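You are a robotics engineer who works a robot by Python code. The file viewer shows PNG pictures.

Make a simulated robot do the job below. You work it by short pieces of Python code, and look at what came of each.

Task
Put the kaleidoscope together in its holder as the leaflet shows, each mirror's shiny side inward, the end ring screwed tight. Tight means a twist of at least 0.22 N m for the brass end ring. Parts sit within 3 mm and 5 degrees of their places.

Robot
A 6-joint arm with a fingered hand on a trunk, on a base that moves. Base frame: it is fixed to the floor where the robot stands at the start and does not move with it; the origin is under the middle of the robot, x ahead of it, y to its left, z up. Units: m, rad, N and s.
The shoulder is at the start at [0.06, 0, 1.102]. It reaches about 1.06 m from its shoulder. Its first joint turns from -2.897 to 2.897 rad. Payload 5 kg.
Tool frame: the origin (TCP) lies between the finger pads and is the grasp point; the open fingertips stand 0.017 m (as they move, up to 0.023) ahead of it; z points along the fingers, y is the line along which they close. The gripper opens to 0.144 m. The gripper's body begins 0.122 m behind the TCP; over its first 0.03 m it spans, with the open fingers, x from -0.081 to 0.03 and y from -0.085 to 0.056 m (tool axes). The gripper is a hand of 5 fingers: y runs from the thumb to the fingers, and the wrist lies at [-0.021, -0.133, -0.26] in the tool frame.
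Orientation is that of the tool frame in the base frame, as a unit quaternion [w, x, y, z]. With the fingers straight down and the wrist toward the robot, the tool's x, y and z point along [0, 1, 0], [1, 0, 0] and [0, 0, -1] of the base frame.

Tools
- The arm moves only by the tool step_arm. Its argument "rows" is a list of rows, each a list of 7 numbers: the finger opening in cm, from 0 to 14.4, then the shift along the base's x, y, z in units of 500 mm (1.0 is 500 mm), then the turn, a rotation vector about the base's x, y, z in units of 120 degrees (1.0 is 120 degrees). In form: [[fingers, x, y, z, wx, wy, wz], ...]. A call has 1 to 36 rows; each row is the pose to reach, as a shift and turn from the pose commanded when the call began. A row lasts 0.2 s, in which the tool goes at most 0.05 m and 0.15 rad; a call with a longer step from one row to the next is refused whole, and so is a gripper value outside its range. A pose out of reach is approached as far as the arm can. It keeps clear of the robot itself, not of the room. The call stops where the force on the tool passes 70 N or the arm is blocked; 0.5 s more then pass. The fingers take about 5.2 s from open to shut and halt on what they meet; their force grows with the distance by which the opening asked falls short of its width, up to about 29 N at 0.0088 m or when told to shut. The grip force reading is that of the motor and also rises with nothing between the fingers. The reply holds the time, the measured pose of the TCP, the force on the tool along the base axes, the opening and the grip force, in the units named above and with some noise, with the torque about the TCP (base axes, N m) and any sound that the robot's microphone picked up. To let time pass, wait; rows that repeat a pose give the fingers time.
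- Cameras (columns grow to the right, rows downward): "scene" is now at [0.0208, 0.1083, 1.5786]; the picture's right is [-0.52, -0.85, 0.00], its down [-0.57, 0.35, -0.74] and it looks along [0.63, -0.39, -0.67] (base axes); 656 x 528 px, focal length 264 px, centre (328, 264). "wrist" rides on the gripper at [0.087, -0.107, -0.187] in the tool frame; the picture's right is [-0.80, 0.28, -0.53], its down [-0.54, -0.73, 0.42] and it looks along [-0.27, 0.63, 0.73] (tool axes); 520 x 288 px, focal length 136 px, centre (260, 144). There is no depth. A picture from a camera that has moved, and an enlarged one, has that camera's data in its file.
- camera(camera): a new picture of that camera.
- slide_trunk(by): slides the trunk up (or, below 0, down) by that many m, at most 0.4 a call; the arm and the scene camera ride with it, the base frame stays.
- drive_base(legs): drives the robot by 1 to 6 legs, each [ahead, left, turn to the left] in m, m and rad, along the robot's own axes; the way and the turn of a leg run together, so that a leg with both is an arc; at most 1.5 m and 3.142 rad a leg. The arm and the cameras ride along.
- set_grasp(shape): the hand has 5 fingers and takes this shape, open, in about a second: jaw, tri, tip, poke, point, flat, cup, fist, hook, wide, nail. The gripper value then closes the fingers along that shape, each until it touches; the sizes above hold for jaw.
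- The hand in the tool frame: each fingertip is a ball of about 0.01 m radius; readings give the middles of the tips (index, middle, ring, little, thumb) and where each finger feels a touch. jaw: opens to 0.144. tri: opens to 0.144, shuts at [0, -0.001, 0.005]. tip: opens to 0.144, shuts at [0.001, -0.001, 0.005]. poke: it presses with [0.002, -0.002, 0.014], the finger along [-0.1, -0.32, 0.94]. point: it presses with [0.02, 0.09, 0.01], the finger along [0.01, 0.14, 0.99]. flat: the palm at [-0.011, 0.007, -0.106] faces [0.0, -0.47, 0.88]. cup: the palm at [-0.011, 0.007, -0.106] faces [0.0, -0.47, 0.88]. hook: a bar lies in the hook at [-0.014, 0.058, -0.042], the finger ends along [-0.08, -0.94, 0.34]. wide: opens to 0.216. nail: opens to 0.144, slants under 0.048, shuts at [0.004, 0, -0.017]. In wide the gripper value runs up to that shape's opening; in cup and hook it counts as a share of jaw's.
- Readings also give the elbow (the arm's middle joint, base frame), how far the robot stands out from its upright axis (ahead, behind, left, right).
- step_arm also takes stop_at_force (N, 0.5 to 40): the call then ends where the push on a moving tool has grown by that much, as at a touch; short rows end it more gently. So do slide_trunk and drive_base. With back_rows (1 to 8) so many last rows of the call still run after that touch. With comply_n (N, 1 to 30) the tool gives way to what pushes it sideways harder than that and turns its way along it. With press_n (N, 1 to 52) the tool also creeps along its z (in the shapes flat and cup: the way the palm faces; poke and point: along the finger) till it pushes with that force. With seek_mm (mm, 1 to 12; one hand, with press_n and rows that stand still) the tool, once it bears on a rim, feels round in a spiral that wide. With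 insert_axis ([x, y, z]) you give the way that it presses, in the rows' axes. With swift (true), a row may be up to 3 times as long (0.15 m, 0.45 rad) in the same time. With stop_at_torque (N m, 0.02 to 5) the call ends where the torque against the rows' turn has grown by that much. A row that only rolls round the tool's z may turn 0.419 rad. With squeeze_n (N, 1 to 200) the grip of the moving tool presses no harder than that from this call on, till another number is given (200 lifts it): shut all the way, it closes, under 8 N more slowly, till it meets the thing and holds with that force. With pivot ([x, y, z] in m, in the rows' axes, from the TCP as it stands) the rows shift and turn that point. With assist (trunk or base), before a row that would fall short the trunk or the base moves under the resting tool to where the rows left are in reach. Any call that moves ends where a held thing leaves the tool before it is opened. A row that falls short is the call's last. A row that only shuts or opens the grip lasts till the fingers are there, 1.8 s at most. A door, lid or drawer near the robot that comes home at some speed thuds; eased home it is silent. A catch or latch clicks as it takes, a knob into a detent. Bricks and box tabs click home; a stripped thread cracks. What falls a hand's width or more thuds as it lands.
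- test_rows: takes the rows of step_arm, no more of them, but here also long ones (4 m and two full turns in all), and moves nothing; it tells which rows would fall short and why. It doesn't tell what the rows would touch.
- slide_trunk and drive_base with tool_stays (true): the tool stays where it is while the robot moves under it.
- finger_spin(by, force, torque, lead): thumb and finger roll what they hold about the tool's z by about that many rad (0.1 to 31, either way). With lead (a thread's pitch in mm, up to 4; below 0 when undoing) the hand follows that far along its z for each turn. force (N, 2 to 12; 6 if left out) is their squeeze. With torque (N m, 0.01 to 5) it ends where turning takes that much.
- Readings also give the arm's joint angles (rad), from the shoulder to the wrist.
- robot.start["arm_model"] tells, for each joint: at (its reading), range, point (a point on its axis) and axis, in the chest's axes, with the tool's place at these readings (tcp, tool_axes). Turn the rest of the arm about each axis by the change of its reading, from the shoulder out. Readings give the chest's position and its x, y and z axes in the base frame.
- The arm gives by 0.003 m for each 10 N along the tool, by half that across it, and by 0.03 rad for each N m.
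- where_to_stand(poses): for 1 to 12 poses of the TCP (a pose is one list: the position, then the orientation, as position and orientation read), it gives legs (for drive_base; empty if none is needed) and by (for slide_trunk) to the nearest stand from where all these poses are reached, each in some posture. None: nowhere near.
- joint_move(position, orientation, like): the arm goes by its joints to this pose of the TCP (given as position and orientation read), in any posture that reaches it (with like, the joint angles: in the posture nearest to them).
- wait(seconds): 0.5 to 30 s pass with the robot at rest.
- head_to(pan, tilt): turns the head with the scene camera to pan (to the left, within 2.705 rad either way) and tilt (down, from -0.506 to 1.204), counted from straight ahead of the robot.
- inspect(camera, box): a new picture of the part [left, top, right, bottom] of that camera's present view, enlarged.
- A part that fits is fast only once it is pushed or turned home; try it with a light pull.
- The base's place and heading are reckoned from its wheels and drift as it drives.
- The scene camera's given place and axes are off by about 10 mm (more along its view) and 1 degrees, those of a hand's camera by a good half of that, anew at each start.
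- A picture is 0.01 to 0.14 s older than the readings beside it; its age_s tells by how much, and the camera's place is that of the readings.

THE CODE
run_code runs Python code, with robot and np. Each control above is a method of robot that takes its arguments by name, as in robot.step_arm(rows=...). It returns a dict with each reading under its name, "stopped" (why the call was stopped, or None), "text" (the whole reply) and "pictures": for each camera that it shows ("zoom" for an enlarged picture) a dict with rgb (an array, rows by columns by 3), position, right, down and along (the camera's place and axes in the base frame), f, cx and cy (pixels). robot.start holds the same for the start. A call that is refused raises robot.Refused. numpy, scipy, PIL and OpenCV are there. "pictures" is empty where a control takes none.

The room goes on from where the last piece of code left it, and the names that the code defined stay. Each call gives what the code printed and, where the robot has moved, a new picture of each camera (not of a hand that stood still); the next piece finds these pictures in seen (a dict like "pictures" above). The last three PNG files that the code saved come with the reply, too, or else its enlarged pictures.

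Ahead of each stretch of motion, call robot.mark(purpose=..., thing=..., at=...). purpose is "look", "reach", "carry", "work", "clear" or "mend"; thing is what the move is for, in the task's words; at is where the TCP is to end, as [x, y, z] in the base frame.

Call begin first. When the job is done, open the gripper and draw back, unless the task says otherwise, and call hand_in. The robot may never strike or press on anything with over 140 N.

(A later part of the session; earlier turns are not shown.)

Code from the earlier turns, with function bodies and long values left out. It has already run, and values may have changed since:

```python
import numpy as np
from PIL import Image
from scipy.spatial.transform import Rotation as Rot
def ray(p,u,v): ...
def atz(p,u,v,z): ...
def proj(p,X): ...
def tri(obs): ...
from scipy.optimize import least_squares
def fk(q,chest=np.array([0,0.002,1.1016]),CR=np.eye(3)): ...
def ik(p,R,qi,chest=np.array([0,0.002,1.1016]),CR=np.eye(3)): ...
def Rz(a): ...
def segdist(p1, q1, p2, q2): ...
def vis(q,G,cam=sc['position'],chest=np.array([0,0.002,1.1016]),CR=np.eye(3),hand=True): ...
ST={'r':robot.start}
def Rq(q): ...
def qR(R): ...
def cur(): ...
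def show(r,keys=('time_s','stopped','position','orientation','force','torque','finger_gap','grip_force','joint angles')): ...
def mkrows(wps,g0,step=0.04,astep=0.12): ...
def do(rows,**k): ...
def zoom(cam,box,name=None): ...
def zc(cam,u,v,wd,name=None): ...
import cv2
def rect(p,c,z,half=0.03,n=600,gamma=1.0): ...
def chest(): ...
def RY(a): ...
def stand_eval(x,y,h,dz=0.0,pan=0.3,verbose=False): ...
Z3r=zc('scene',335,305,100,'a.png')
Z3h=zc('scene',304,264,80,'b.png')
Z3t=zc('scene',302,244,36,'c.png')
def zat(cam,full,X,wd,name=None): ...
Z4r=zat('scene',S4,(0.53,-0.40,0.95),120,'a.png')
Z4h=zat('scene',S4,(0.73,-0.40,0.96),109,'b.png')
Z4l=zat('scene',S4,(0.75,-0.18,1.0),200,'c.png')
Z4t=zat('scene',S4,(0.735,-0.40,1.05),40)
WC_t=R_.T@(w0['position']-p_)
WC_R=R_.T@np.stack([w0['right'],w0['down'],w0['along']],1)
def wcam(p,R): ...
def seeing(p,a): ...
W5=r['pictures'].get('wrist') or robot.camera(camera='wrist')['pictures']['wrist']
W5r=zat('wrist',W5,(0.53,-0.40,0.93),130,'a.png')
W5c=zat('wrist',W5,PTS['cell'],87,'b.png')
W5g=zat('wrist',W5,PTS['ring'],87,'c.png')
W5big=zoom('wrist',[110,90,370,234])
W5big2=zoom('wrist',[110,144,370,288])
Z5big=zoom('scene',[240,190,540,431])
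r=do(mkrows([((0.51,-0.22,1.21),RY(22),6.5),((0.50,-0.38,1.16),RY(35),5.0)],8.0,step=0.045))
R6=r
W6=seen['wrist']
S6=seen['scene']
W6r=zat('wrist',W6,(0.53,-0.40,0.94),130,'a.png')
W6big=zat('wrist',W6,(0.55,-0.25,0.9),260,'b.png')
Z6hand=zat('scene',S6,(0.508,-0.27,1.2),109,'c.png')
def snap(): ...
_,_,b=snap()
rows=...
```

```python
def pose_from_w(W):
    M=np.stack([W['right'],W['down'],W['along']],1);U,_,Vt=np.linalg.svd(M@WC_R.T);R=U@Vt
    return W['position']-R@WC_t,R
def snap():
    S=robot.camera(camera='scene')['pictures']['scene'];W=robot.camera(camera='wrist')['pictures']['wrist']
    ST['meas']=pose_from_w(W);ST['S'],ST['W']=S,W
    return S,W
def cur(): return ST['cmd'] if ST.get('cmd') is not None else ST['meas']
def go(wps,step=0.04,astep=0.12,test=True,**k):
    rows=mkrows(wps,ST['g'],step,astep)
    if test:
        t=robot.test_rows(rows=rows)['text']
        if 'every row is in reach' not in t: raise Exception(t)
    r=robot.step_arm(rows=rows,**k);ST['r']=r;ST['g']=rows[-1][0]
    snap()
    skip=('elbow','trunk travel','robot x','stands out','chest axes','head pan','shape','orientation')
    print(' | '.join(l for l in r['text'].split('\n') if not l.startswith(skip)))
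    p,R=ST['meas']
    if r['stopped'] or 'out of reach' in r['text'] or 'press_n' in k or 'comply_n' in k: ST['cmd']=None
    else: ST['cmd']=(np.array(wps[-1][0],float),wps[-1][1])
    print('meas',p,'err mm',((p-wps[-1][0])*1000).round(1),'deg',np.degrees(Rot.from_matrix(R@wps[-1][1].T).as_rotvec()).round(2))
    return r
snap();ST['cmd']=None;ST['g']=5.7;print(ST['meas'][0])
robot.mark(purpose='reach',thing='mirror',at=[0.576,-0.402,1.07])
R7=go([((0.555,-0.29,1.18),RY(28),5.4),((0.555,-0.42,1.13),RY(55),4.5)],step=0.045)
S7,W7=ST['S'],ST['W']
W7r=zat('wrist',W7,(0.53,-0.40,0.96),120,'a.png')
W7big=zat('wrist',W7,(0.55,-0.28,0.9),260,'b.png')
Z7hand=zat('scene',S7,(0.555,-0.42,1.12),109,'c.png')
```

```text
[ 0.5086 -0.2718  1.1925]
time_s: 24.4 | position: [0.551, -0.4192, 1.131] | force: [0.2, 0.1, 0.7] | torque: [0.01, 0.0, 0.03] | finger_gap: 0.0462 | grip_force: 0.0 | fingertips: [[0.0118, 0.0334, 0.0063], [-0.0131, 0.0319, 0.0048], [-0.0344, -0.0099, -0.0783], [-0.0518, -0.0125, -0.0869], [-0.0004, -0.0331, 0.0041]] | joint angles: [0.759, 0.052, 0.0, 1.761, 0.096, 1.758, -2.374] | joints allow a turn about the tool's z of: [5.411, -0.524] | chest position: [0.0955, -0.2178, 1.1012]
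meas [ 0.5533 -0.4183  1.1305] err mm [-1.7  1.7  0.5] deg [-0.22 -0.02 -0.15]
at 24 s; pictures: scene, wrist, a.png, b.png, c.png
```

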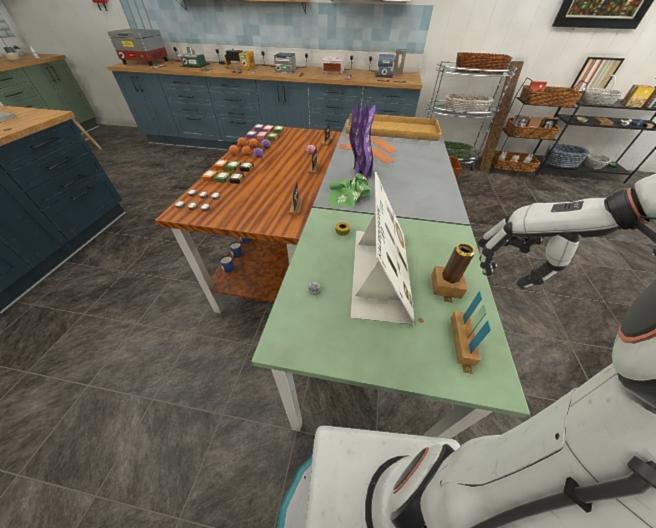

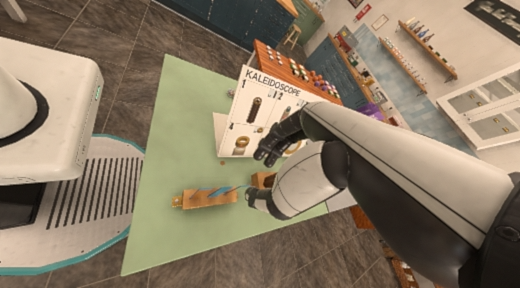

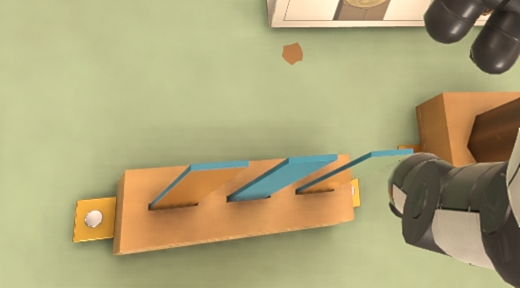

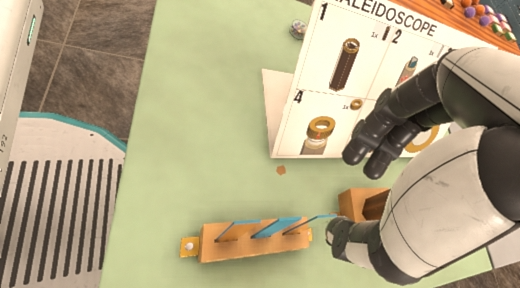

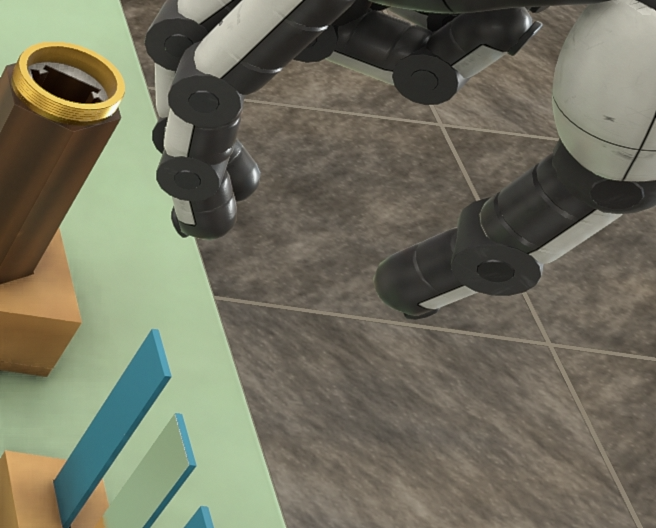

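```python
import time
S7,W7=snap();print(ST['meas'][0])
W7r=zat('wrist',W7,(0.53,-0.40,0.96),120)
W7big=zat('wrist',W7,(0.55,-0.28,0.9),260)
Z7hand=zat('scene',S7,(0.555,-0.42,1.12),109)
P7=ST['meas']
W7f=zat('wrist',W7,ST['meas'][0],110)
VIEWS=dict(Z4r=Z4r,Z3r=Z3r,W5r=W5r,W6r=W6r,W7r=W7r,Z4h=Z4h,Z4l=Z4l,Z5big=Z5big,W5big=W5big,W5big2=W5big2,W6big=W6big,W7big=W7big,W5=W5,W6=W6,W7=W7,W5c=W5c,W5g=W5g,Z3h=Z3h,Z6hand=Z6hand,Z7hand=Z7hand,W7f=W7f)
OBS={
'rs':dict(Z4r=(304,487),Z3r=(410,472),W5r=(197,243),W6r=(160,240),W7r=(93,218)),
'stain':dict(Z4r=(48,223),Z3r=(76,354),W6r=(215,15),W7r=(292,53)),
'A-':dict(Z4r=(428.5,276.5),Z3r=(395,218),W5r=(332,259),W6r=(275,231),W7r=(190,167)),
'A+':dict(Z4r=(414,224),Z3r=(365,176),W5r=(338,218),W6r=(303,196),W7r=(248,163)),
'B-':dict(Z4r=(404,187),Z3r=(344,144),W5r=(347,189),W6r=(324,172),W7r=(288,160)),
'B+':dict(Z4r=(391,139.5),Z3r=(316,105),W5r=(352,153),W6r=(347,143),W7r=(336,157)),
'C-':dict(Z4r=(381,106.5),Z3r=(295,76),W5r=(360,128),W6r=(366,124),W7r=(371,154)),
'C+':dict(Z4r=(369,62.5),Z3r=(270,41),W5r=(364,97),W7r=(413,151.5)),
}
from PIL import ImageDraw
def tile(p,u,v,label='',h=12,k=8,marks=()):
    M=np.array([[k,0,(h-u+0.5)*k-0.5],[0,k,(h-v+0.5)*k-0.5]],float)
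    im=Image.fromarray(cv2.warpAffine(p['rgb'],M,(2*h*k,2*h*k),flags=cv2.INTER_CUBIC));d=ImageDraw.Draw(im)
    c=h*k
    d.line([c-5,c,c+5,c],fill='red');d.line([c,c-5,c,c+5],fill='red')
    for mu,mv in marks:
        x,y=c+(mu-u)*k,c+(mv-v)*k;d.ellipse([x-1.5,y-1.5,x+1.5,y+1.5],fill='yellow')
    d.text((2,2),label,fill='white');return np.array(im)
def montage(ts,cols,name):
    ts=list(ts)
    while len(ts)%cols: ts.append(np.zeros_like(ts[0]))
    Image.fromarray(np.vstack([np.hstack(ts[i:i+cols]) for i in range(0,len(ts),cols)])).save(name)
montage([tile(VIEWS[v],*uv,f'{k} {v}',h=10) for k,o in OBS.items() for v,uv in o.items()],8,'a.png')
Image.fromarray(W7f['rgb']).save('b.png')
```

```text
[ 0.5533 -0.4183  1.1305]
at 24 s; pictures: a.png, b.png
```

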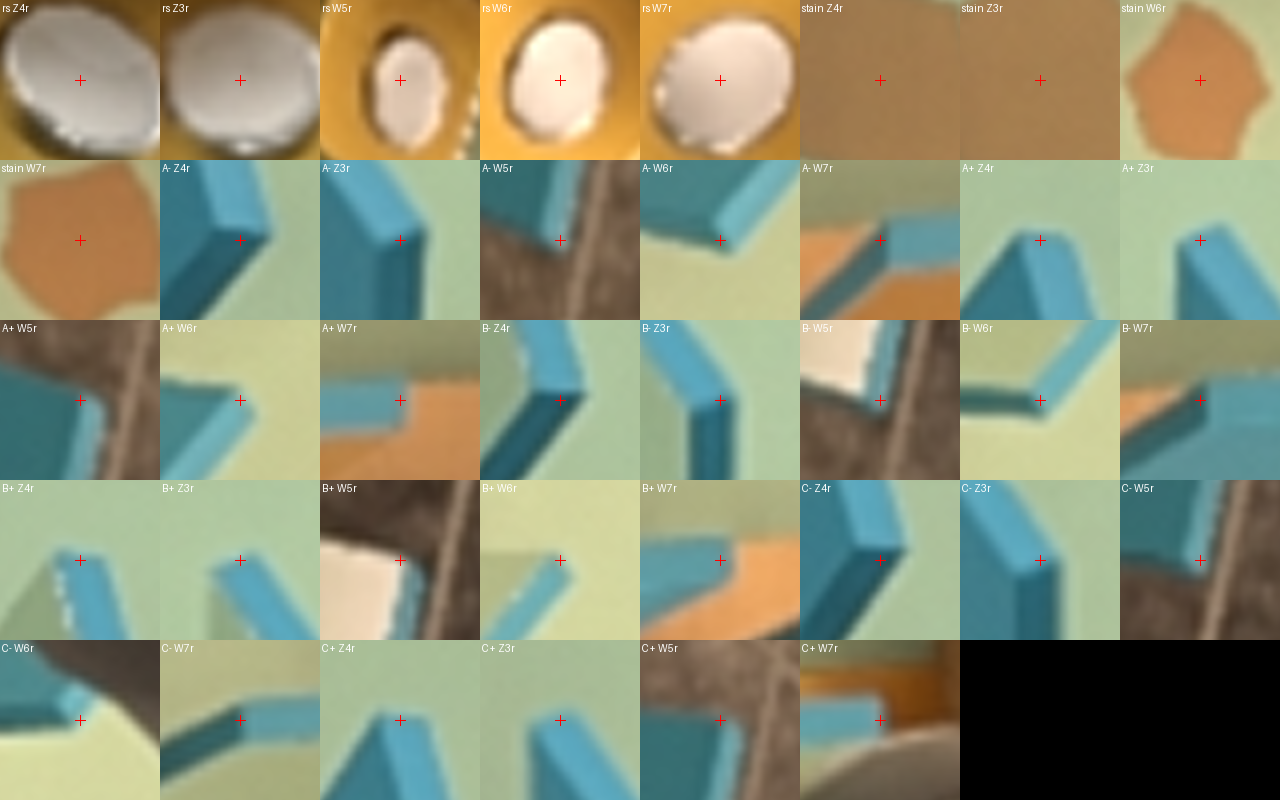

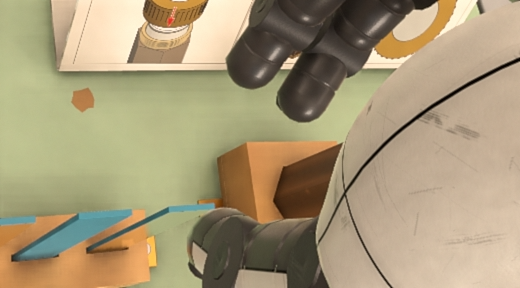

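```python
COR={'rs':[(.5,-.25),(.4,-.6),(1.25,1.25),(-.1,-.4),(.6,.75)],'A-':[(.4,-1),(.25,-.5),(-.9,1.25),(.4,-.25),(1,.75)],'A+':[(.9,-.75),(.25,-.9),(1.9,-.4),(.9,-.1),(1,.1)],
'B-':[(-.1,-.9),(-1,.5),(-.75,1.1),(-.25,.9),(1,0)],'B+':[(0,-.75),(-.75,-.1),(1.75,.25),(.5,.4),(1.75,-.5)],'C-':[(0,-1.5),(-.25,.75),(-.9,1.6),(-1.5,-.6),(.4,.4)],'C+':[(.4,-.6),(-.9,-.4),(1.6,-.4),(.4,-.75)]}
for k,c in COR.items():
    for (v,uv),d in zip(list(OBS[k].items()),c): OBS[k][v]=(uv[0]+d[0],uv[1]+d[1])
def stain(p,uv,h=30):
    u0,v0=max(0,int(uv[0])-h),max(0,int(uv[1])-h);im=p['rgb'][v0:v0+2*h,u0:u0+2*h].astype(float)
    m=((im[...,0]-im[...,1])>18).astype(np.uint8);n,l,s,c=cv2.connectedComponentsWithStats(m)
    i=l[int(uv[1])-v0,int(uv[0])-u0];return (c[i][0]+u0+.5,c[i][1]+v0+.5)
for v,uv in list(OBS['stain'].items()): OBS['stain'][v]=stain(VIEWS[v],uv)
print(OBS['stain'])
NEW={'nl':dict(Z5big=(27,376),W5big=(23,201),W5big2=(23,93),W6=(106,105.5),W7=(166,54)),
'nr':dict(Z5big=(633,490),W7=(121,276)),
'lb':dict(Z4l=(208,477),W5big=(229,211),W6big=(222,76),W7big=(262,70)),
'ringtop':dict(Z4l=(181,177.5),W5g=(271,168)),
'hc':dict(Z4h=(205,233),W7r=(443,92)),
'rk1':dict(Z4r=(376,441),Z3r=(444,392),W5r=(243,253),W6r=(202,258),W7r=(118,254)),
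'lt':dict(Z4l=(294,277),W7=(243,65),W6big=(285,14)),
'fl':dict(Z4l=(80,117),W5g=(217,12))}
montage([tile(VIEWS[v],*uv,f'{k} {v}',h=10 if k!='ringtop' else 20,k=8 if k!='ringtop' else 4) for k,o in NEW.items() for v,uv in o.items()],8,'a.png')
```

```text
{'Z4r': (np.float64(47.97317073170731), np.float64(223.3910569105691)), 'Z3r': (np.float64(76.875), np.float64(354.7015306122449)), 'W6r': (np.float64(214.6624548736462), np.float64(16.14620938628159)), 'W7r': (np.float64(292.69607843137254), np.float64(53.59803921568627))}
at 24 s; pictures: a.png
```

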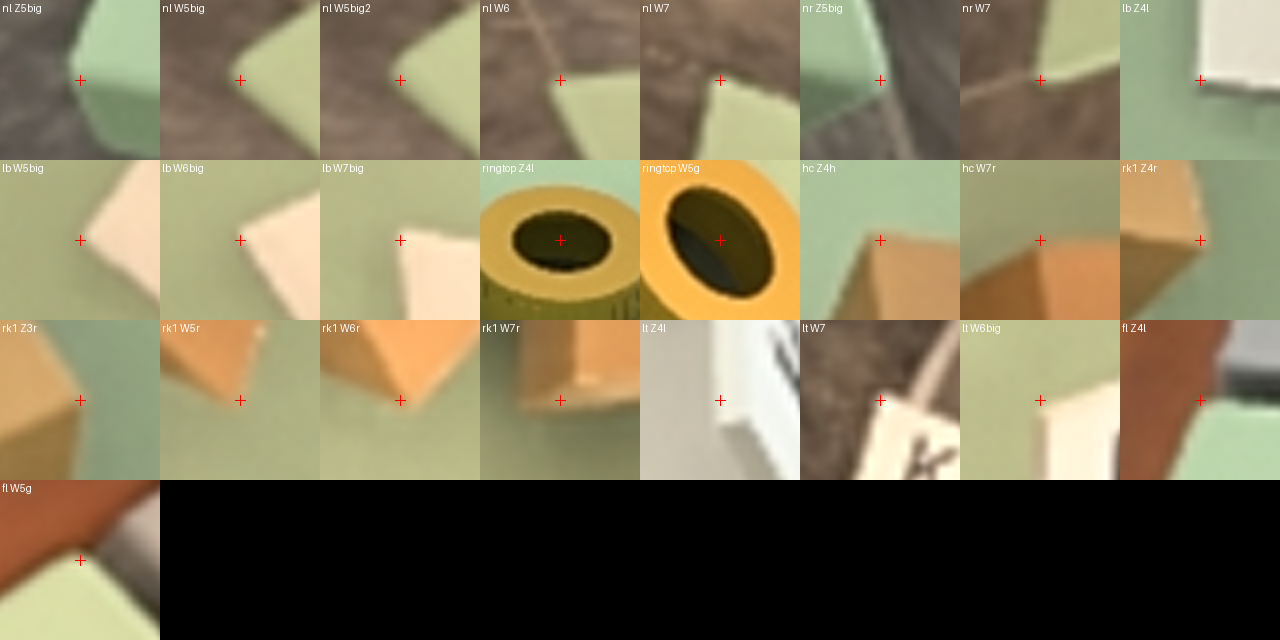

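```python
COR={'nl':[(-1.5,-1),(-1.5,-.9),(-1.6,-1),(-1.75,-.4),(-1.1,-.5)],'nr':[(1,1),(-.75,.75)],'lb':[(-.25,.25),(.25,-.4),(-.5,-1.4),(-.25,-1.4)],'ringtop':[(.5,.4),(.25,.5)],'hc':[(-1.5,-1.1),(-.1,.4)],
'rk1':[(1.25,.75),(.5,-.1),(-.75,1.5),(1.4,1.5),(1.4,1)],'lt':[(3.25,2.5),(-.1,-.9),(.75,1.25)],'fl':[(.25,-.25),(-.25,-1.75)]}
for k,c in COR.items():
    OBS[k]={v:(uv[0]+d[0],uv[1]+d[1]) for (v,uv),d in zip(NEW[k].items(),c)}
def isw(p): return p['rgb'].shape[0]<400
CAL=np.zeros(12)
def cc(p,cal=None):
    cal=CAL if cal is None else cal
    c=cal[:6] if isw(p) else cal[6:12]
    M=np.stack([p['right'],p['down'],p['along']],1);M2=M@Rot.from_rotvec(c[3:]).as_matrix()
    return {**p,'position':p['position']+M@c[:3],'right':M2[:,0],'down':M2[:,1],'along':M2[:,2]}
KNOWN=[]
def tips(r,pose): return np.array(r['fingertips'])@pose[1].T+pose[0]
def BA(verbose=True):
    global CAL,XP
    names=list(OBS);X0=np.array([tri([(cc(VIEWS[v]),*uv) for v,uv in OBS[k].items()])[0] for k in names])
    grp=sorted({v[:2] for k in names for v in OBS[k]})
    def res(x,lab=None):
        cal=x[:12];X=x[12:12+3*len(names)].reshape(-1,3);dg=x[12+3*len(names):].reshape(-1,3);V={v:cc(p,cal) for v,p in VIEWS.items()};o=[]
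        for k,Xk in zip(names,X):
            for v,uv in OBS[k].items():
                e=proj(V[v],Xk+dg[grp.index(v[:2])])-uv;o.append(e/(1.0 if k in('nl','nr','fl') else 0.4))
                if lab is not None: lab.append((k,v,e.round(1)))
        for v,uv,Xk,sg in KNOWN:
            e=proj(V[v],Xk)-uv;o.append(e/sg)
            if lab is not None: lab.append(('known',v,e.round(1)))
        o+= [cal[:3]/0.006,cal[3:6]/0.01,cal[6:9]/0.012,cal[9:]/0.017,dg.ravel()/0.0002]
        zt=X[[names.index(k) for k in('A-','A+','B-','B+','C-','C+')],2];o.append((zt-zt.mean())/0.0002)
        zt=X[[names.index(k) for k in('nl','nr','fl','stain')],2];o.append((zt-zt.mean())/0.0015)
        return np.concatenate(o)
    s=least_squares(res,np.r_[CAL,X0.ravel(),np.zeros(3*len(grp))],loss='soft_l1',x_scale=0.001);lab=[];res(s.x,lab)
    CAL=s.x[:12];XP=dict(zip(names,s.x[12:12+3*len(names)].reshape(-1,3)));sd=np.sqrt(np.diag(np.linalg.inv(s.jac.T@s.jac)))
    print('cost',s.cost,len(s.fun));print(CAL,'\n',sd[:12]);print(dict(zip(grp,(s.x[12+3*len(names):].reshape(-1,3)*1000).round(2).tolist())))
    for i,k in enumerate(names): print(k,XP[k],sd[12+3*i:15+3*i])
    print([(a,b,c.tolist()) for a,b,c in lab if np.abs(c).max()>0.9 or a=='known'])
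BA()
def over(p,spheres=(),lines=(),k=2,col='yellow'):
    q=cc(p);im=Image.fromarray(p['rgb']).resize((p['rgb'].shape[1]*k,p['rgb'].shape[0]*k),Image.BICUBIC);d=ImageDraw.Draw(im)
    for c,rad in spheres:
        a=c-q['position'];a/=np.linalg.norm(a);e1=np.cross(a,[0.3,0.2,1]);e1/=np.linalg.norm(e1);e2=np.cross(a,e1);t=np.linspace(0,2*np.pi,40)[:,None]
        for u,v in proj(q,c+rad*(np.cos(t)*e1+np.sin(t)*e2))*k: d.ellipse([u-1.3,v-1.3,u+.3,v+.3],fill=col)
    for L in lines:
        d.line([tuple(x) for x in proj(q,np.array(L))*k-0.5],fill='red')
    return np.array(im)
P6=pose_from_w(W6)
Image.fromarray(over(W7f,[(t,0.01) for t in tips(R7,P7)[[0,1,4]]])).save('a.png')
Image.fromarray(over(Z7hand,[(t,0.01) for t in tips(R7,P7)[[0,1,4]]])[200:750]).save('b.png')
Image.fromarray(over(Z6hand,[(t,0.01) for t in tips(R6,P6)[[0,1,4]]])[250:850]).save('c.png')
```

```text
cost 230.72292993169307 166
[ 0.0019 -0.0017  0.0014 -0.0021  0.0045  0.0022  0.0091  0.0038  0.0178
 -0.0002  0.0187 -0.0003] 
 [0.003  0.003  0.0043 0.002  0.0018 0.0009 0.0018 0.0043 0.0042 0.0018
 0.0019 0.0011]
{'W5': [-0.05, 0.06, 0.0], 'W6': [0.09, -0.13, 0.09], 'W7': [-0.06, 0.05, -0.09], 'Z3': [-0.0, 0.04, -0.0], 'Z4': [0.02, -0.03, -0.0], 'Z5': [0.0, 0.01, 0.0]}
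rs [ 0.456  -0.4146  0.8698] [0.0006 0.0008 0.0059]
stain [ 0.5971 -0.3156  0.8645] [0.0006 0.0006 0.0059]
A- [ 0.4823 -0.4138  1.0219] [0.0006 0.0008 0.0059]
A+ [ 0.508  -0.4162  1.0219] [0.0007 0.0008 0.0059]
B- [ 0.5271 -0.4179  1.022 ] [0.0007 0.0008 0.0059]
B+ [ 0.5529 -0.4204  1.022 ] [0.0007 0.0008 0.0059]
C- [ 0.5721 -0.4222  1.022 ] [0.0007 0.0008 0.0059]
C+ [ 0.5978 -0.4245  1.022 ] [0.0007 0.0008 0.0059]
nl [0.4231 0.1604 0.8643] [0.0009 0.0012 0.0062]
nr [ 0.3595 -0.5342  0.864 ] [0.0011 0.0016 0.0062]
lb [ 0.5851 -0.1009  0.8672] [0.0007 0.0007 0.006 ]
ringtop [ 1.0121 -0.0554  0.8836] [0.0064 0.0009 0.008 ]
hc [ 0.791  -0.3805  0.9119] [0.0012 0.0006 0.006 ]
rk1 [ 0.4661 -0.4385  0.9017] [0.0007 0.0009 0.0059]
lt [ 0.5821 -0.1433  1.1317] [0.0013 0.0008 0.006 ]
fl [1.1623 0.0946 0.8641] [0.0038 0.0014 0.0062]
[('A-', 'W5r', [0.1, -1.0]), ('C+', 'W5r', [0.1, 1.3]), ('hc', 'W7r', [82.6, -0.2]), ('rk1', 'W7r', [0.2, -1.7])]
at 24 s; pictures: a.png, b.png, c.png
```

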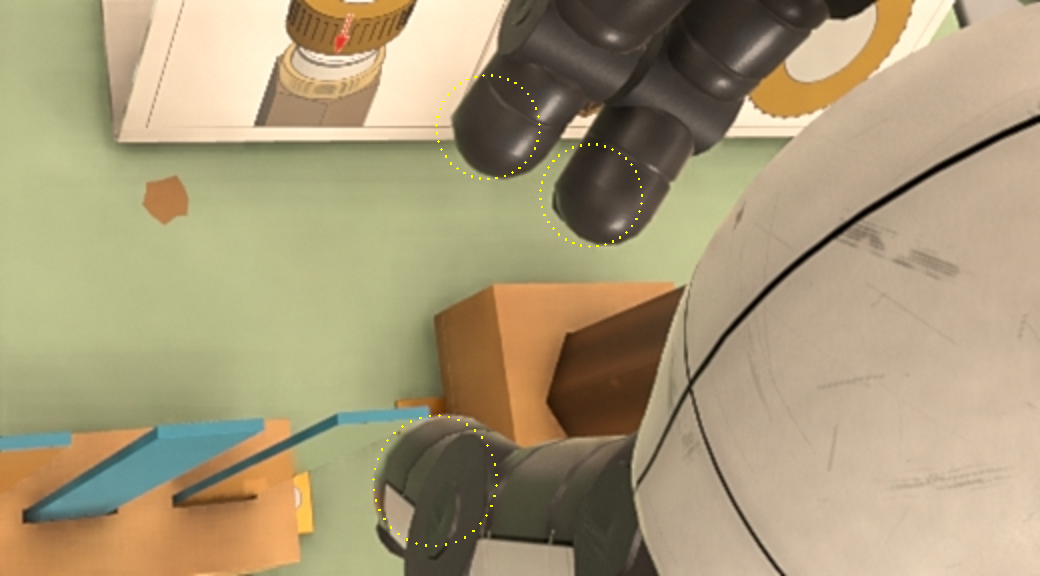

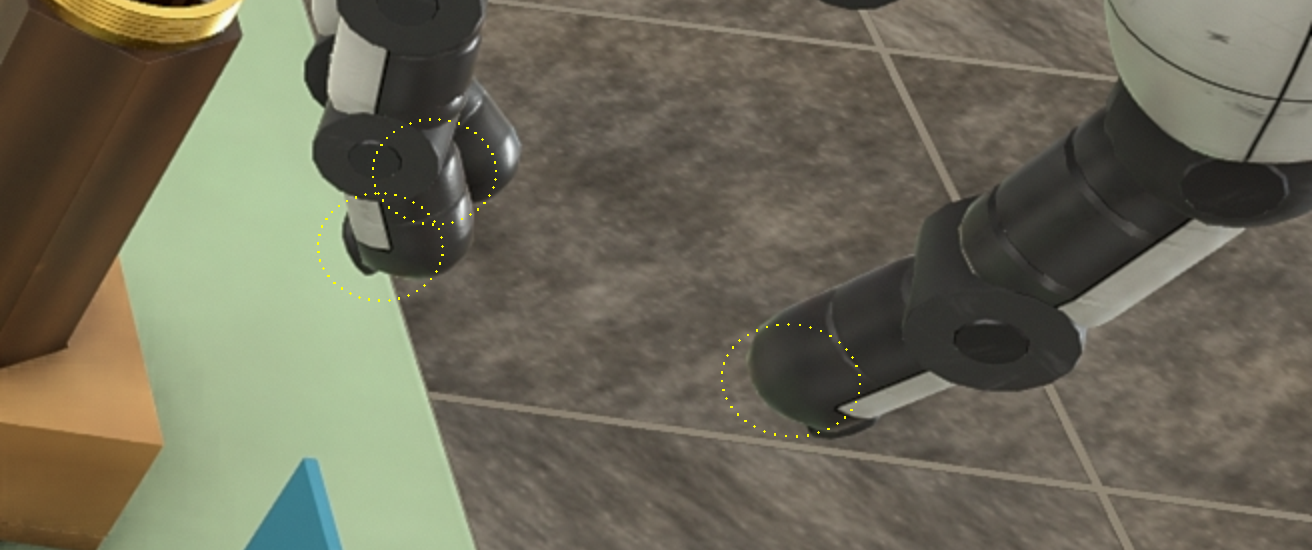

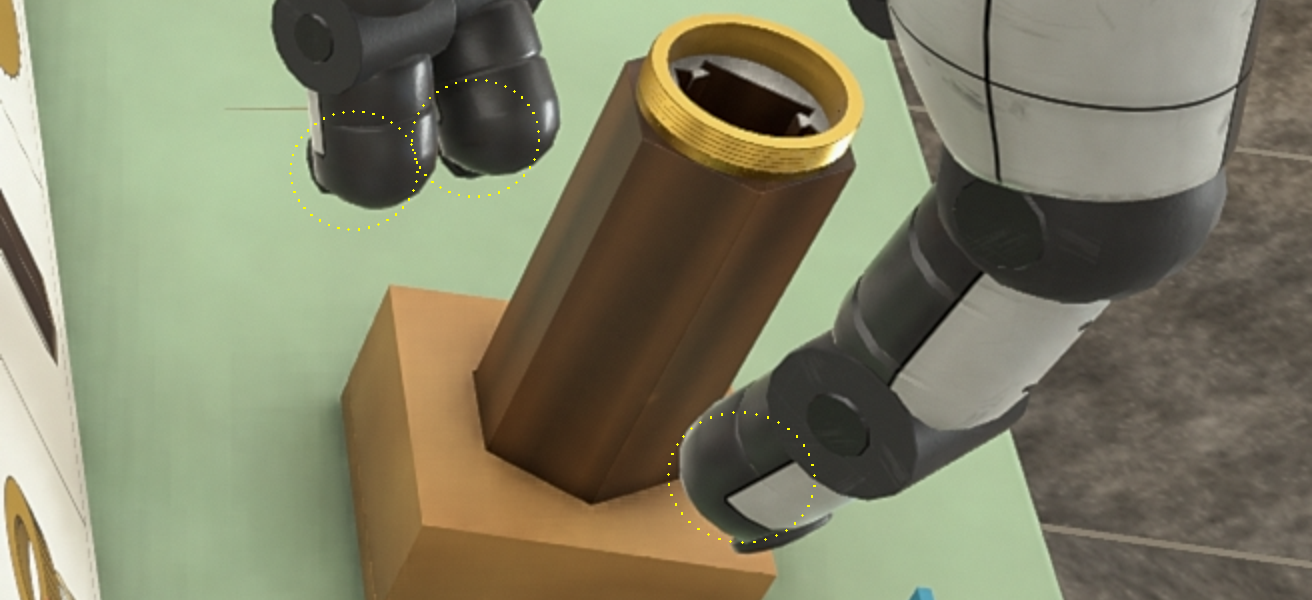

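```python
del OBS['hc']
t7=tips(R7,P7);t6=tips(R6,P6)
KNOWN=[('W7f',(251.5,63.5),t7[0],2),('W7f',(303,97),t7[1],2),('W7f',(221.5,240.5),t7[4],3),
('Z7hand',(205.5,211.5),t7[0],2),('Z7hand',(229,175),t7[1],3),('Z7hand',(409.5,280.5),t7[4],2),
('Z6hand',(186.5,199.5),t6[0],2),('Z6hand',(247,184),t6[1],2),('Z6hand',(376.5,356),t6[4],3)]
BA()
```

```text
cost 32.01046545476039 180
[-0.0002 -0.0006  0.007  -0.0041  0.0019  0.0021  0.0077  0.0072  0.0226
 -0.0014  0.0191 -0.0019] 
 [0.0006 0.0007 0.0007 0.0013 0.0013 0.0008 0.001  0.001  0.0007 0.0014
 0.0015 0.0008]
{'W5': [-0.0, 0.06, -0.02], 'W6': [0.16, -0.22, 0.14], 'W7': [-0.13, 0.07, -0.05], 'Z3': [0.02, -0.01, 0.0], 'Z4': [-0.03, 0.03, -0.05], 'Z5': [-0.0, 0.01, 0.0]}
rs [ 0.4564 -0.4138  0.8644] [0.0005 0.0004 0.001 ]
stain [ 0.5975 -0.3149  0.8584] [0.0006 0.0004 0.001 ]
A- [ 0.483  -0.413   1.0162] [0.0005 0.0004 0.0008]
A+ [ 0.5087 -0.4154  1.0162] [0.0005 0.0004 0.0008]
B- [ 0.5278 -0.417   1.0163] [0.0005 0.0004 0.0008]
B+ [ 0.5535 -0.4195  1.0163] [0.0005 0.0004 0.0008]
C- [ 0.5727 -0.4212  1.0163] [0.0005 0.0004 0.0008]
C+ [ 0.5984 -0.4235  1.0162] [0.0006 0.0004 0.0008]
nl [0.4233 0.1609 0.858 ] [0.0008 0.0011 0.0019]
nr [ 0.3601 -0.5339  0.8581] [0.001  0.0015 0.002 ]
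lb [ 0.5855 -0.1003  0.8606] [0.0007 0.0005 0.0013]
ringtop [ 1.0064 -0.0542  0.8814] [0.006  0.0008 0.0052]
rk1 [ 0.4665 -0.4377  0.8963] [0.0006 0.0006 0.0011]
lt [ 0.5835 -0.1423  1.1247] [0.0009 0.0004 0.0011]
fl [1.1603 0.0951 0.8581] [0.0034 0.0012 0.0022]
[('C+', 'W5r', [0.2, 1.3]), ('rk1', 'W7r', [0.3, -1.9]), ('known', 'W7f', [-0.3, -2.6]), ('known', 'W7f', [0.7, -1.3]), ('known', 'W7f', [3.6, 1.1]), ('known', 'Z7hand', [-4.6, 3.3]), ('known', 'Z7hand', [-1.0, 2.1]), ('known', 'Z7hand', [-1.4, 1.5]), ('known', 'Z6hand', [-0.0, -0.3]), ('known', 'Z6hand', [0.7, -0.7]), ('known', 'Z6hand', [6.1, -2.5])]
at 24 s; pictures: none, as the robot has not moved
```

```python
_snap=snap
def snap():
    time.sleep(0.4);return _snap()
YAW=84.8
MC=(XP['C-']+XP['C+'])/2
robot.mark(purpose='reach',thing='mirror',at=[float(MC[0]),float(MC[1]),1.014])
R8=go([((MC[0]-0.003,MC[1],1.065),RY(YAW-3),2.6),((MC[0],MC[1],1.042),RY(YAW),2.2,0.015)])
S8,W8,P8=ST['S'],ST['W'],ST['meas']
W8r=zat('wrist',W8,(0.55,-0.42,0.98),120,'a.png')
W8big=zat('wrist',W8,(0.55,-0.33,0.9),200)
Z8hand=zat('scene',S8,(0.57,-0.42,1.02),109,'b.png')
VIEWS.update(W8r=W8r,W8big=W8big,Z8hand=Z8hand,W8=W8)
t8=tips(R8,P8)
Image.fromarray(over(W8r,[(t,0.01) for t in t8[[0,1,4]]],[[XP[a+'-'],XP[a+'+']] for a in 'ABC'])).save('a.png')
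Image.fromarray(over(Z8hand,[(t,0.01) for t in t8[[0,1,4]]],[[XP[a+'-'],XP[a+'+']] for a in 'ABC'])[100:800]).save('b.png')
```

```text
time_s: 26.2 | position: [0.5832, -0.4198, 1.0427] | force: [-0.6, 0.3, 0.7] | torque: [-0.02, -0.04, 0.02] | finger_gap: 0.026 | grip_force: 4.9 | fingertips: [[0.0124, 0.0197, 0.0053], [-0.0131, 0.02, 0.0036], [-0.036, -0.0097, -0.0797], [-0.0518, -0.0125, -0.0869], [0.0007, -0.0193, 0.0025]] | joint angles: [0.656, 0.335, 0.0, 1.621, -0.077, 1.894, -2.847] | joints allow a turn about the tool's z of: [1.745, -0.175] | chest position: [0.0958, -0.2179, 1.1012]
meas [ 0.583  -0.42    1.0429] err mm [-2.5  2.4  0.9] deg [-0.39 -0.09 -0.25]
at 26 s; pictures: scene, wrist, a.png, b.png
```

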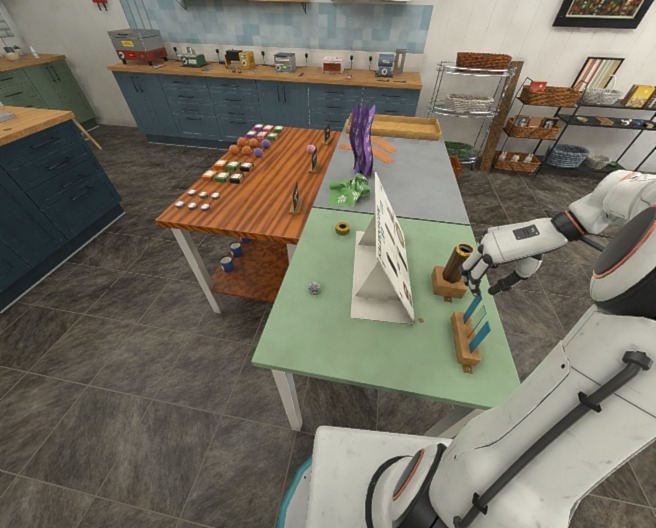

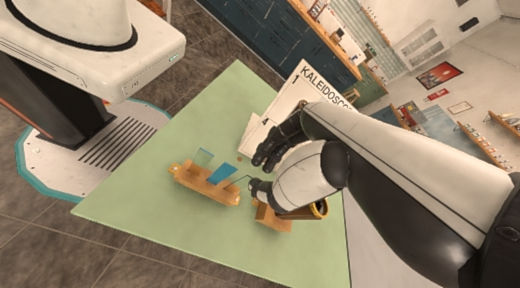

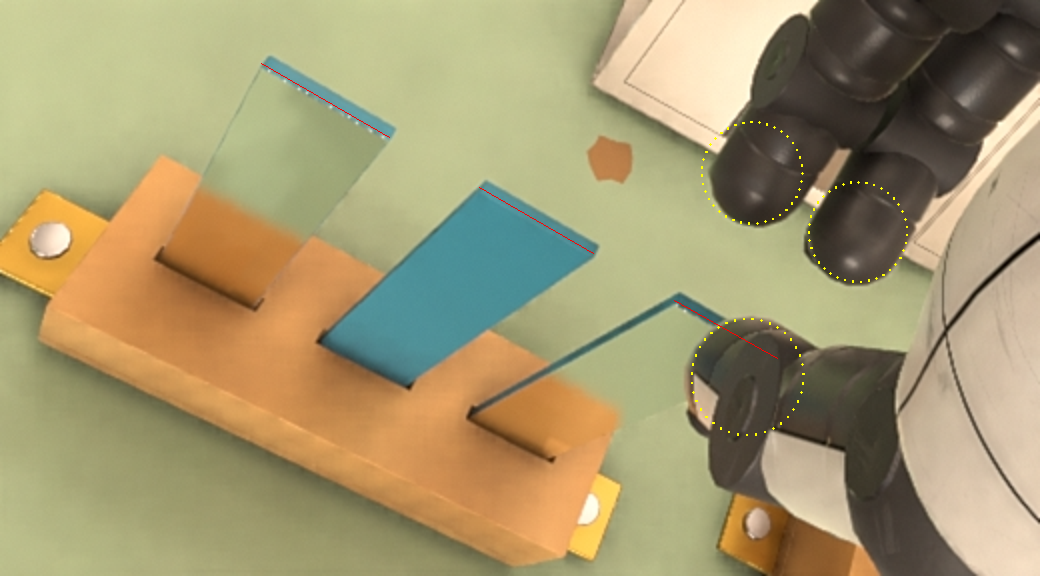

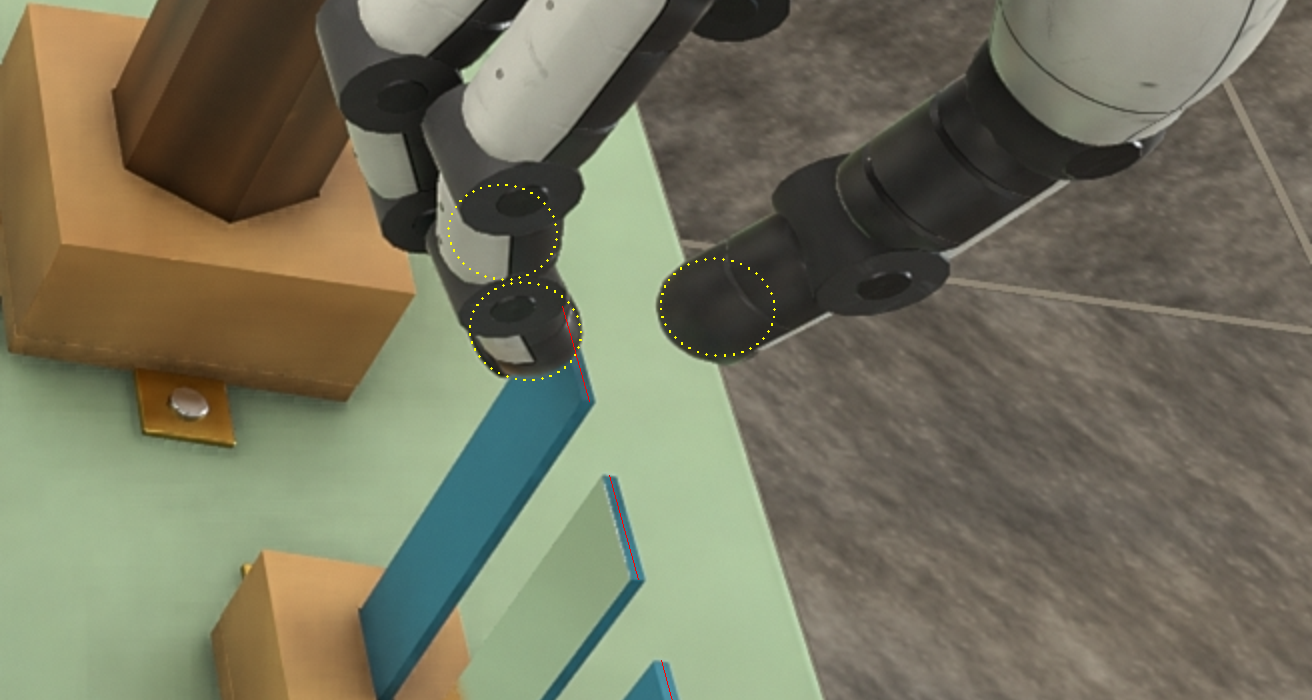

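```python
def cur(): return ST['meas']
W8t=zc('wrist',300,208,87,'b.png');VIEWS['W8t']=W8t
L=[(k,'W8r') for k in('A-','A+','B-','B+','C-','rs','rk1')]+[('lb','W8big'),('nl','W8'),('nr','W8'),('lt','W8')]+[(k,'Z8hand') for k in ('A+','B-','B+','C-')]
PRED=[(k,v,proj(cc(VIEWS[v]),XP[k])) for k,v in L]+[('hs','W8r',np.array([378,261.5])),('hs','Z8hand',np.array([94.5,251.5])),('hs','Z4r',np.array([197,105.])),('hs','Z3r',np.array([168,154.])),('hs','Z4h',np.array([284,432.]))]
montage([tile(VIEWS[v],*uv,f'{k} {v}',h=12) for k,v,uv in PRED],7,'a.png')
```

```text
at 26 s; pictures: b.png, a.png
```

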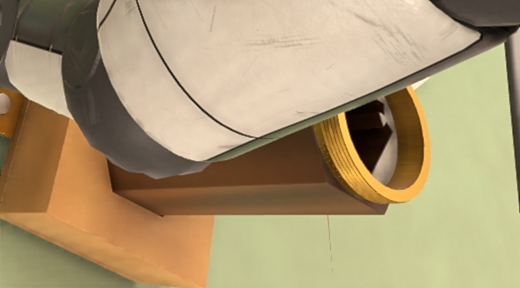

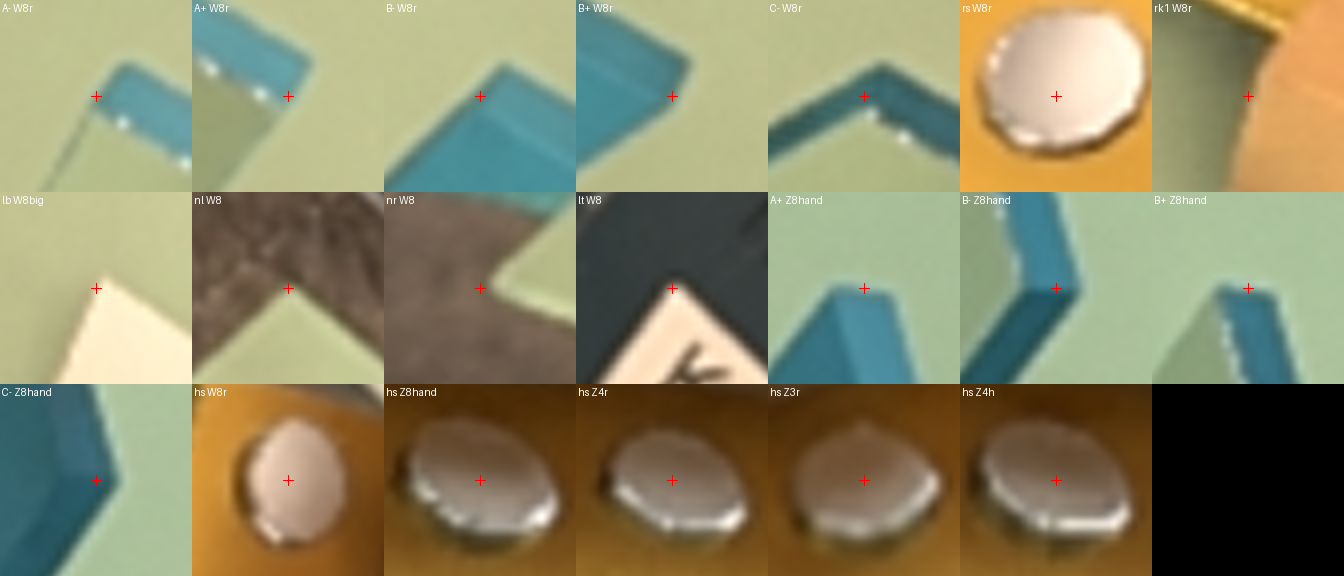

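```python
cor=[(1.9,-1.75),(1.25,-1.4),(1.25,-1.5),(1.25,-1.5),(1.1,-1.4),(.9,-2.4),None,(1,-2),(.1,-.6),(.5,.1),(.25,-1),(-.1,.1),(-.4,.25),(-.25,.25),(-.4,.1),(1.1,0),(.25,-.25),(.9,.25),(.4,.4),(0,-.25)]
for (k,v,uv),c in zip(PRED,cor):
    if c: OBS.setdefault(k,{})[v]=tuple(uv+c)
KNOWN+=[('W8r',(379.5,88),t8[0],2),('W8r',(427.5,118),t8[1],2),('Z8hand',(358,207),t8[4],2),('Z8hand',(262,214.5),t8[0],3)]
BA()
from scipy.ndimage import map_coordinates,gaussian_filter
def edge_find(p,uv,n,rng=3,feat=None,sign=0):
    im=p['rgb'].astype(float) if feat is None else feat(p['rgb'].astype(float))[...,None]
    im=gaussian_filter(im,(0.6,0.6,0));s=np.arange(-rng-1,rng+1.01,0.25)
    pts=uv[:,None,:]+s[None,:,None]*n[:,None,:]-0.5
    prof=np.stack([map_coordinates(im[...,c],[pts[...,1],pts[...,0]],order=3,mode='nearest') for c in range(im.shape[2])],-1)
    g=np.gradient(prof,0.25,axis=1);g=np.linalg.norm(g,axis=2) if sign==0 else sign*g[...,0]
    i=np.argmax(g[:,3:-3],1)+3;ar=np.arange(len(uv));a,b,c=g[ar,i-1],g[ar,i],g[ar,i+1]
    off=s[i]+0.25*np.clip(0.5*(a-c)/(a-2*b+c-1e-9),-1,1)
    H,W=im.shape[:2];ok=(b>=a)&(b>=c)&(uv[:,0]>3)&(uv[:,0]<W-3)&(uv[:,1]>3)&(uv[:,1]<H-3)
    return uv+off[:,None]*n,b*ok
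def edge_fit(items,x0,prior,rngs=(5,3,2),thr=8,sig=0.4,verbose=True):
    # items: (picture, fun(x)->(N,3) polyline, mask(uv) or None)
    x=np.array(x0,float);x0=x.copy()
    for rg in rngs:
        D=[]
        for it in items:
            p,fn,mk=it[:3];q=cc(p);uv=proj(q,fn(x));t=np.gradient(uv,axis=0);t/=np.linalg.norm(t,axis=1)[:,None]+1e-12;n=np.stack([-t[:,1],t[:,0]],1)
            sc_=max(1,p['f']/(816 if isw(p) else 1583))
            e,st=edge_find(p,uv,n,rg*sc_,*(it[3:] or ()));ok=st>thr/sc_
            if mk is not None: ok&=mk(uv)
            D.append((q,fn,e[ok],n[ok],ok,sc_))
        f=lambda x:np.concatenate([((proj(q,fn(x))[ok]-e)*n).sum(1)/sig/s_ for q,fn,e,n,ok,s_ in D]+[(x-x0)/prior])
        s=least_squares(f,x,loss='cauchy',x_scale=np.array(prior,float));x=s.x
    if verbose: print([(int(ok.sum()),round(float(np.median(((proj(q,fn(x))[ok]-e)*n).sum(1)/s_)),2),round(float(np.median(np.abs(((proj(q,fn(x))[ok]-e)*n).sum(1)/s_))),2)) if ok.any() else 0 for q,fn,e,n,ok,s_ in D])
    return x,np.sqrt(np.diag(np.linalg.pinv(s.jac.T@s.jac)))
def circ(c,r,a0=0,a1=360,n=72):
    t=np.radians(np.linspace(a0,a1,n));return np.array(c)+r*np.stack([np.cos(t),np.sin(t),0*t],1)
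print(tri([(cc(Z3h),311,75.5),(cc(Z4h),388,130),(cc(W8t),384,134)]))
X,_=tri([(cc(Z3h),311,75.5),(cc(Z4h),388,130),(cc(W8t),384,134)])
mk8=lambda uv: uv[:,1]>125-(uv[:,0]-315)*0.42+6
TV=[(Z3t,None),(Z4t,None),(Z6hand,None),(Z7hand,None),(W8t,mk8)]
def tube_items(TV):
    it=[]
    for p,mk in TV:
        d=X-p['position'];a=np.degrees(np.arctan2(d[1],d[0]))
        it+=[(p,lambda x,a=a:circ(x[:3],x[3],a-80,a+80,40),mk),(p,lambda x:circ(x[:3],x[4]),mk)]
    return it
TB,sd=edge_fit(tube_items(TV),[*X,0.0245,0.021],[.01,.01,.01,.003,.003]);print(TB,sd)
Image.fromarray(over(W8t,lines=[circ(TB[:3],TB[3]),circ(TB[:3],TB[4])])).save('a.png')
Image.fromarray(over(Z4t,lines=[circ(TB[:3],TB[3]),circ(TB[:3],TB[4])],k=1)).save('b.png')
```

```text
cost 43.40781164941141 232
[-0.0004 -0.0014  0.0064 -0.0051  0.0018  0.0018  0.0079  0.0068  0.0222
 -0.0018  0.0187 -0.0018] 
 [0.0004 0.0005 0.0006 0.0011 0.001  0.0007 0.0009 0.0008 0.0006 0.0011
 0.0012 0.0007]
{'W5': [0.03, 0.14, -0.04], 'W6': [0.14, -0.23, 0.1], 'W7': [-0.22, -0.16, -0.15], 'W8': [0.02, 0.19, 0.17], 'Z3': [0.04, -0.01, 0.01], 'Z4': [-0.03, -0.01, -0.02], 'Z5': [0.0, 0.01, -0.0], 'Z8': [-0.03, 0.04, -0.04]}
rs [ 0.4557 -0.4132  0.8656] [0.0004 0.0003 0.0007]
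stain [ 0.597  -0.3146  0.8591] [0.0005 0.0003 0.0008]
A- [ 0.4825 -0.4125  1.017 ] [0.0004 0.0003 0.0006]
A+ [ 0.5082 -0.415   1.017 ] [0.0004 0.0003 0.0006]
B- [ 0.5273 -0.4166  1.017 ] [0.0004 0.0003 0.0006]
B+ [ 0.553 -0.419  1.017] [0.0004 0.0003 0.0006]
C- [ 0.5722 -0.4208  1.0169] [0.0004 0.0003 0.0006]
C+ [ 0.5978 -0.4231  1.017 ] [0.0004 0.0003 0.0006]
nl [0.4228 0.1612 0.8588] [0.0008 0.001  0.0017]
nr [ 0.3598 -0.5338  0.8586] [0.0008 0.001  0.0016]
lb [ 0.5843 -0.1     0.8629] [0.0007 0.0004 0.0014]
ringtop [ 1.0058 -0.054   0.8818] [0.0054 0.0007 0.0046]
rk1 [ 0.4659 -0.4372  0.8973] [0.0004 0.0005 0.0009]
lt [ 0.5822 -0.1421  1.1262] [0.0008 0.0004 0.0009]
fl [1.159  0.0952 0.8587] [0.0033 0.0012 0.002 ]
hs [ 0.6839 -0.4141  0.8656] [0.0005 0.0003 0.0008]
[('C+', 'W5r', [0.2, 1.4]), ('rk1', 'W7r', [0.2, -2.2]), ('known', 'W7f', [0.4, -1.4]), ('known', 'W7f', [1.3, -0.1]), ('known', 'W7f', [4.5, 2.1]), ('known', 'Z7hand', [-5.0, 3.6]), ('known', 'Z7hand', [-1.3, 2.4]), ('known', 'Z7hand', [-1.9, 1.7]), ('known', 'Z6hand', [-0.4, 0.2]), ('known', 'Z6hand', [0.3, -0.3]), ('known', 'Z6hand', [5.5, -2.0]), ('known', 'W8r', [-2.4, -0.4]), ('known', 'W8r', [2.2, -0.9]), ('known', 'Z8hand', [0.6, -3.0]), ('known', 'Z8hand', [0.5, 1.6])]
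(array([ 0.7454, -0.4216,  1.0315]), [0.0002862311786866958, 0.0002510568568328535, 3.5475344849993825e-05])
[(40, 0.19, 0.36), (71, -0.01, 0.33), (40, -0.09, 0.12), (71, -0.11, 0.12), (40, -0.04, 0.12), (72, 0.06, 0.11), (40, 0.04, 0.12), (72, 0.11, 0.13), (16, 0.49, 1.02), (26, -0.57, 0.76)]
[ 0.745  -0.4214  1.0319  0.0244  0.0209] [0.0001 0.     0.0001 0.     0.    ]
at 26 s; pictures: a.png, b.png
```

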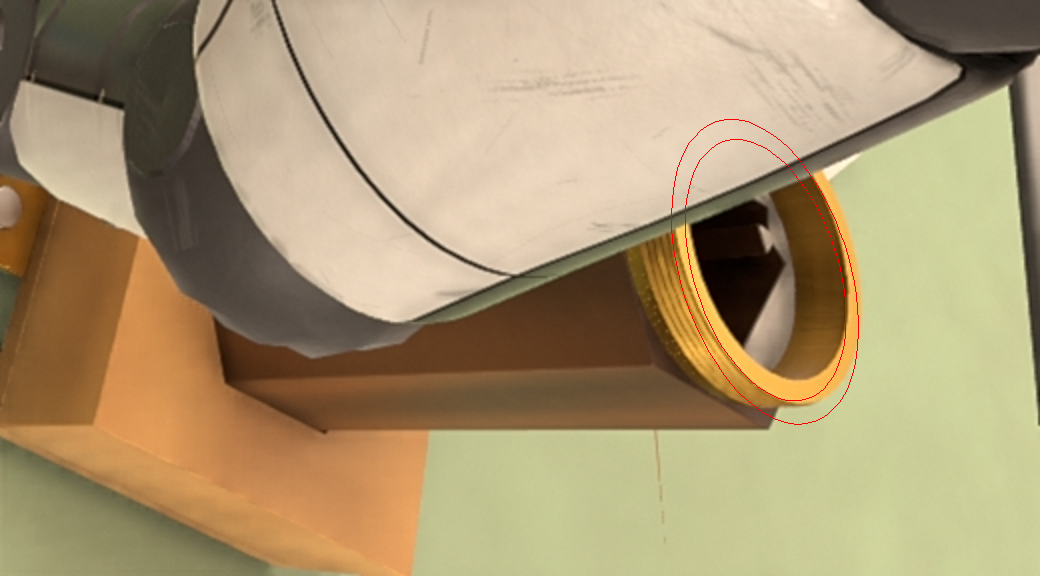

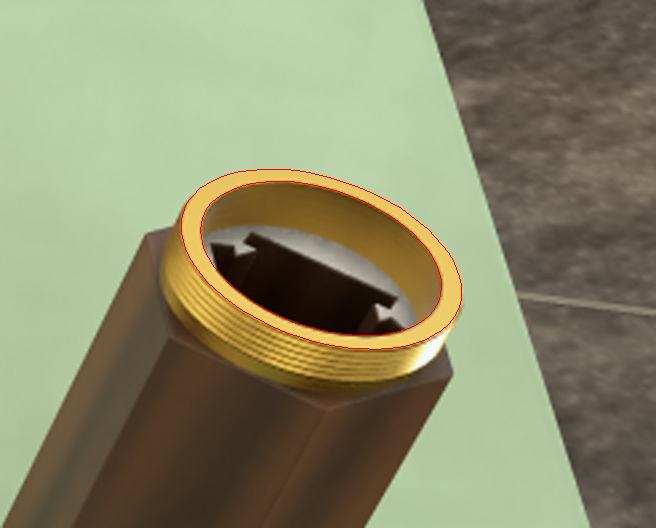

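```python
X,e=tri([(cc(Z3h),311,75.5),(cc(Z4h),388,130),(cc(W8t),383,124)]);print(X,e)
TB,sd=edge_fit(tube_items(TV),[*X,0.0243,0.0208],[.01,.01,.01,.003,.003],rngs=(3,2,2));print(TB,sd)
Image.fromarray(over(W8t,lines=[circ(TB[:3],TB[3]),circ(TB[:3],TB[4])])).save('a.png')
it=[]
for p in (Z3t,Z4t,Z6hand):
    d=TB[:3]-p['position'];a=np.degrees(np.arctan2(d[1],d[0]))
    it.append((p,lambda x,a=a:circ([TB[0],TB[1],TB[2]-x[0]],TB[4],a-55,a+55,40),None))
dl,sd=edge_fit(it,[0.012],[0.005]);print(dl,sd)
ZL=TB[2]-dl[0]
def grid(im,half,n):
    im=Image.fromarray(im);d=ImageDraw.Draw(im)
    for mm in np.arange(-20,21,5):
        x=n/2+mm/1000/half*n/2
        for m2 in np.arange(-20,21,5):
            y=n/2+m2/1000/half*n/2;d.ellipse([x-1.5,y-1.5,x+.5,y+.5],fill='cyan' if mm or m2 else 'red')
    return np.array(im)
def rect2(p,c,z,up,half=0.022,n=660,gamma=0.7):
    ey=np.array([np.cos(np.radians(up)),np.sin(np.radians(up)),0]);ex=np.array([ey[1],-ey[0],0])
    s=(np.arange(n)+.5)/n*2*half-half;A,B=np.meshgrid(s,-s)
    P=np.array([c[0],c[1],z])+A.reshape(-1,1)*ex+B.reshape(-1,1)*ey
    uv=proj(cc(p),P).astype(np.float32)-0.5
    im=cv2.remap(p['rgb'],uv[:,0].reshape(n,n),uv[:,1].reshape(n,n),cv2.INTER_CUBIC)
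    return grid((255*(im/255.)**gamma).astype(np.uint8),half,n)
Image.fromarray(np.hstack([rect2(Z3t,TB,ZL,-35.2),rect2(Z4t,TB,ZL,-35.2)])).save('b.png')
```

```text
[ 0.7418 -0.4196  1.0345] [0.0004967774553454279, 0.000258093137167053, 0.00032047525617159405]
[(40, 0.11, 0.12), (71, -0.07, 0.15), (40, -0.0, 0.04), (71, -0.1, 0.12), (40, 0.03, 0.08), (72, 0.14, 0.16), (40, 0.12, 0.13), (72, 0.13, 0.14), (26, -0.31, 0.31), (43, -0.16, 0.35)]
[ 0.7412 -0.4192  1.0351  0.0243  0.0208] [0.0001 0.     0.0001 0.     0.    ]
[(39, 0.11, 0.11), (40, -0.01, 0.04), (39, -0.09, 0.12)]
[0.0109] [0.]
at 26 s; pictures: a.png, b.png
```

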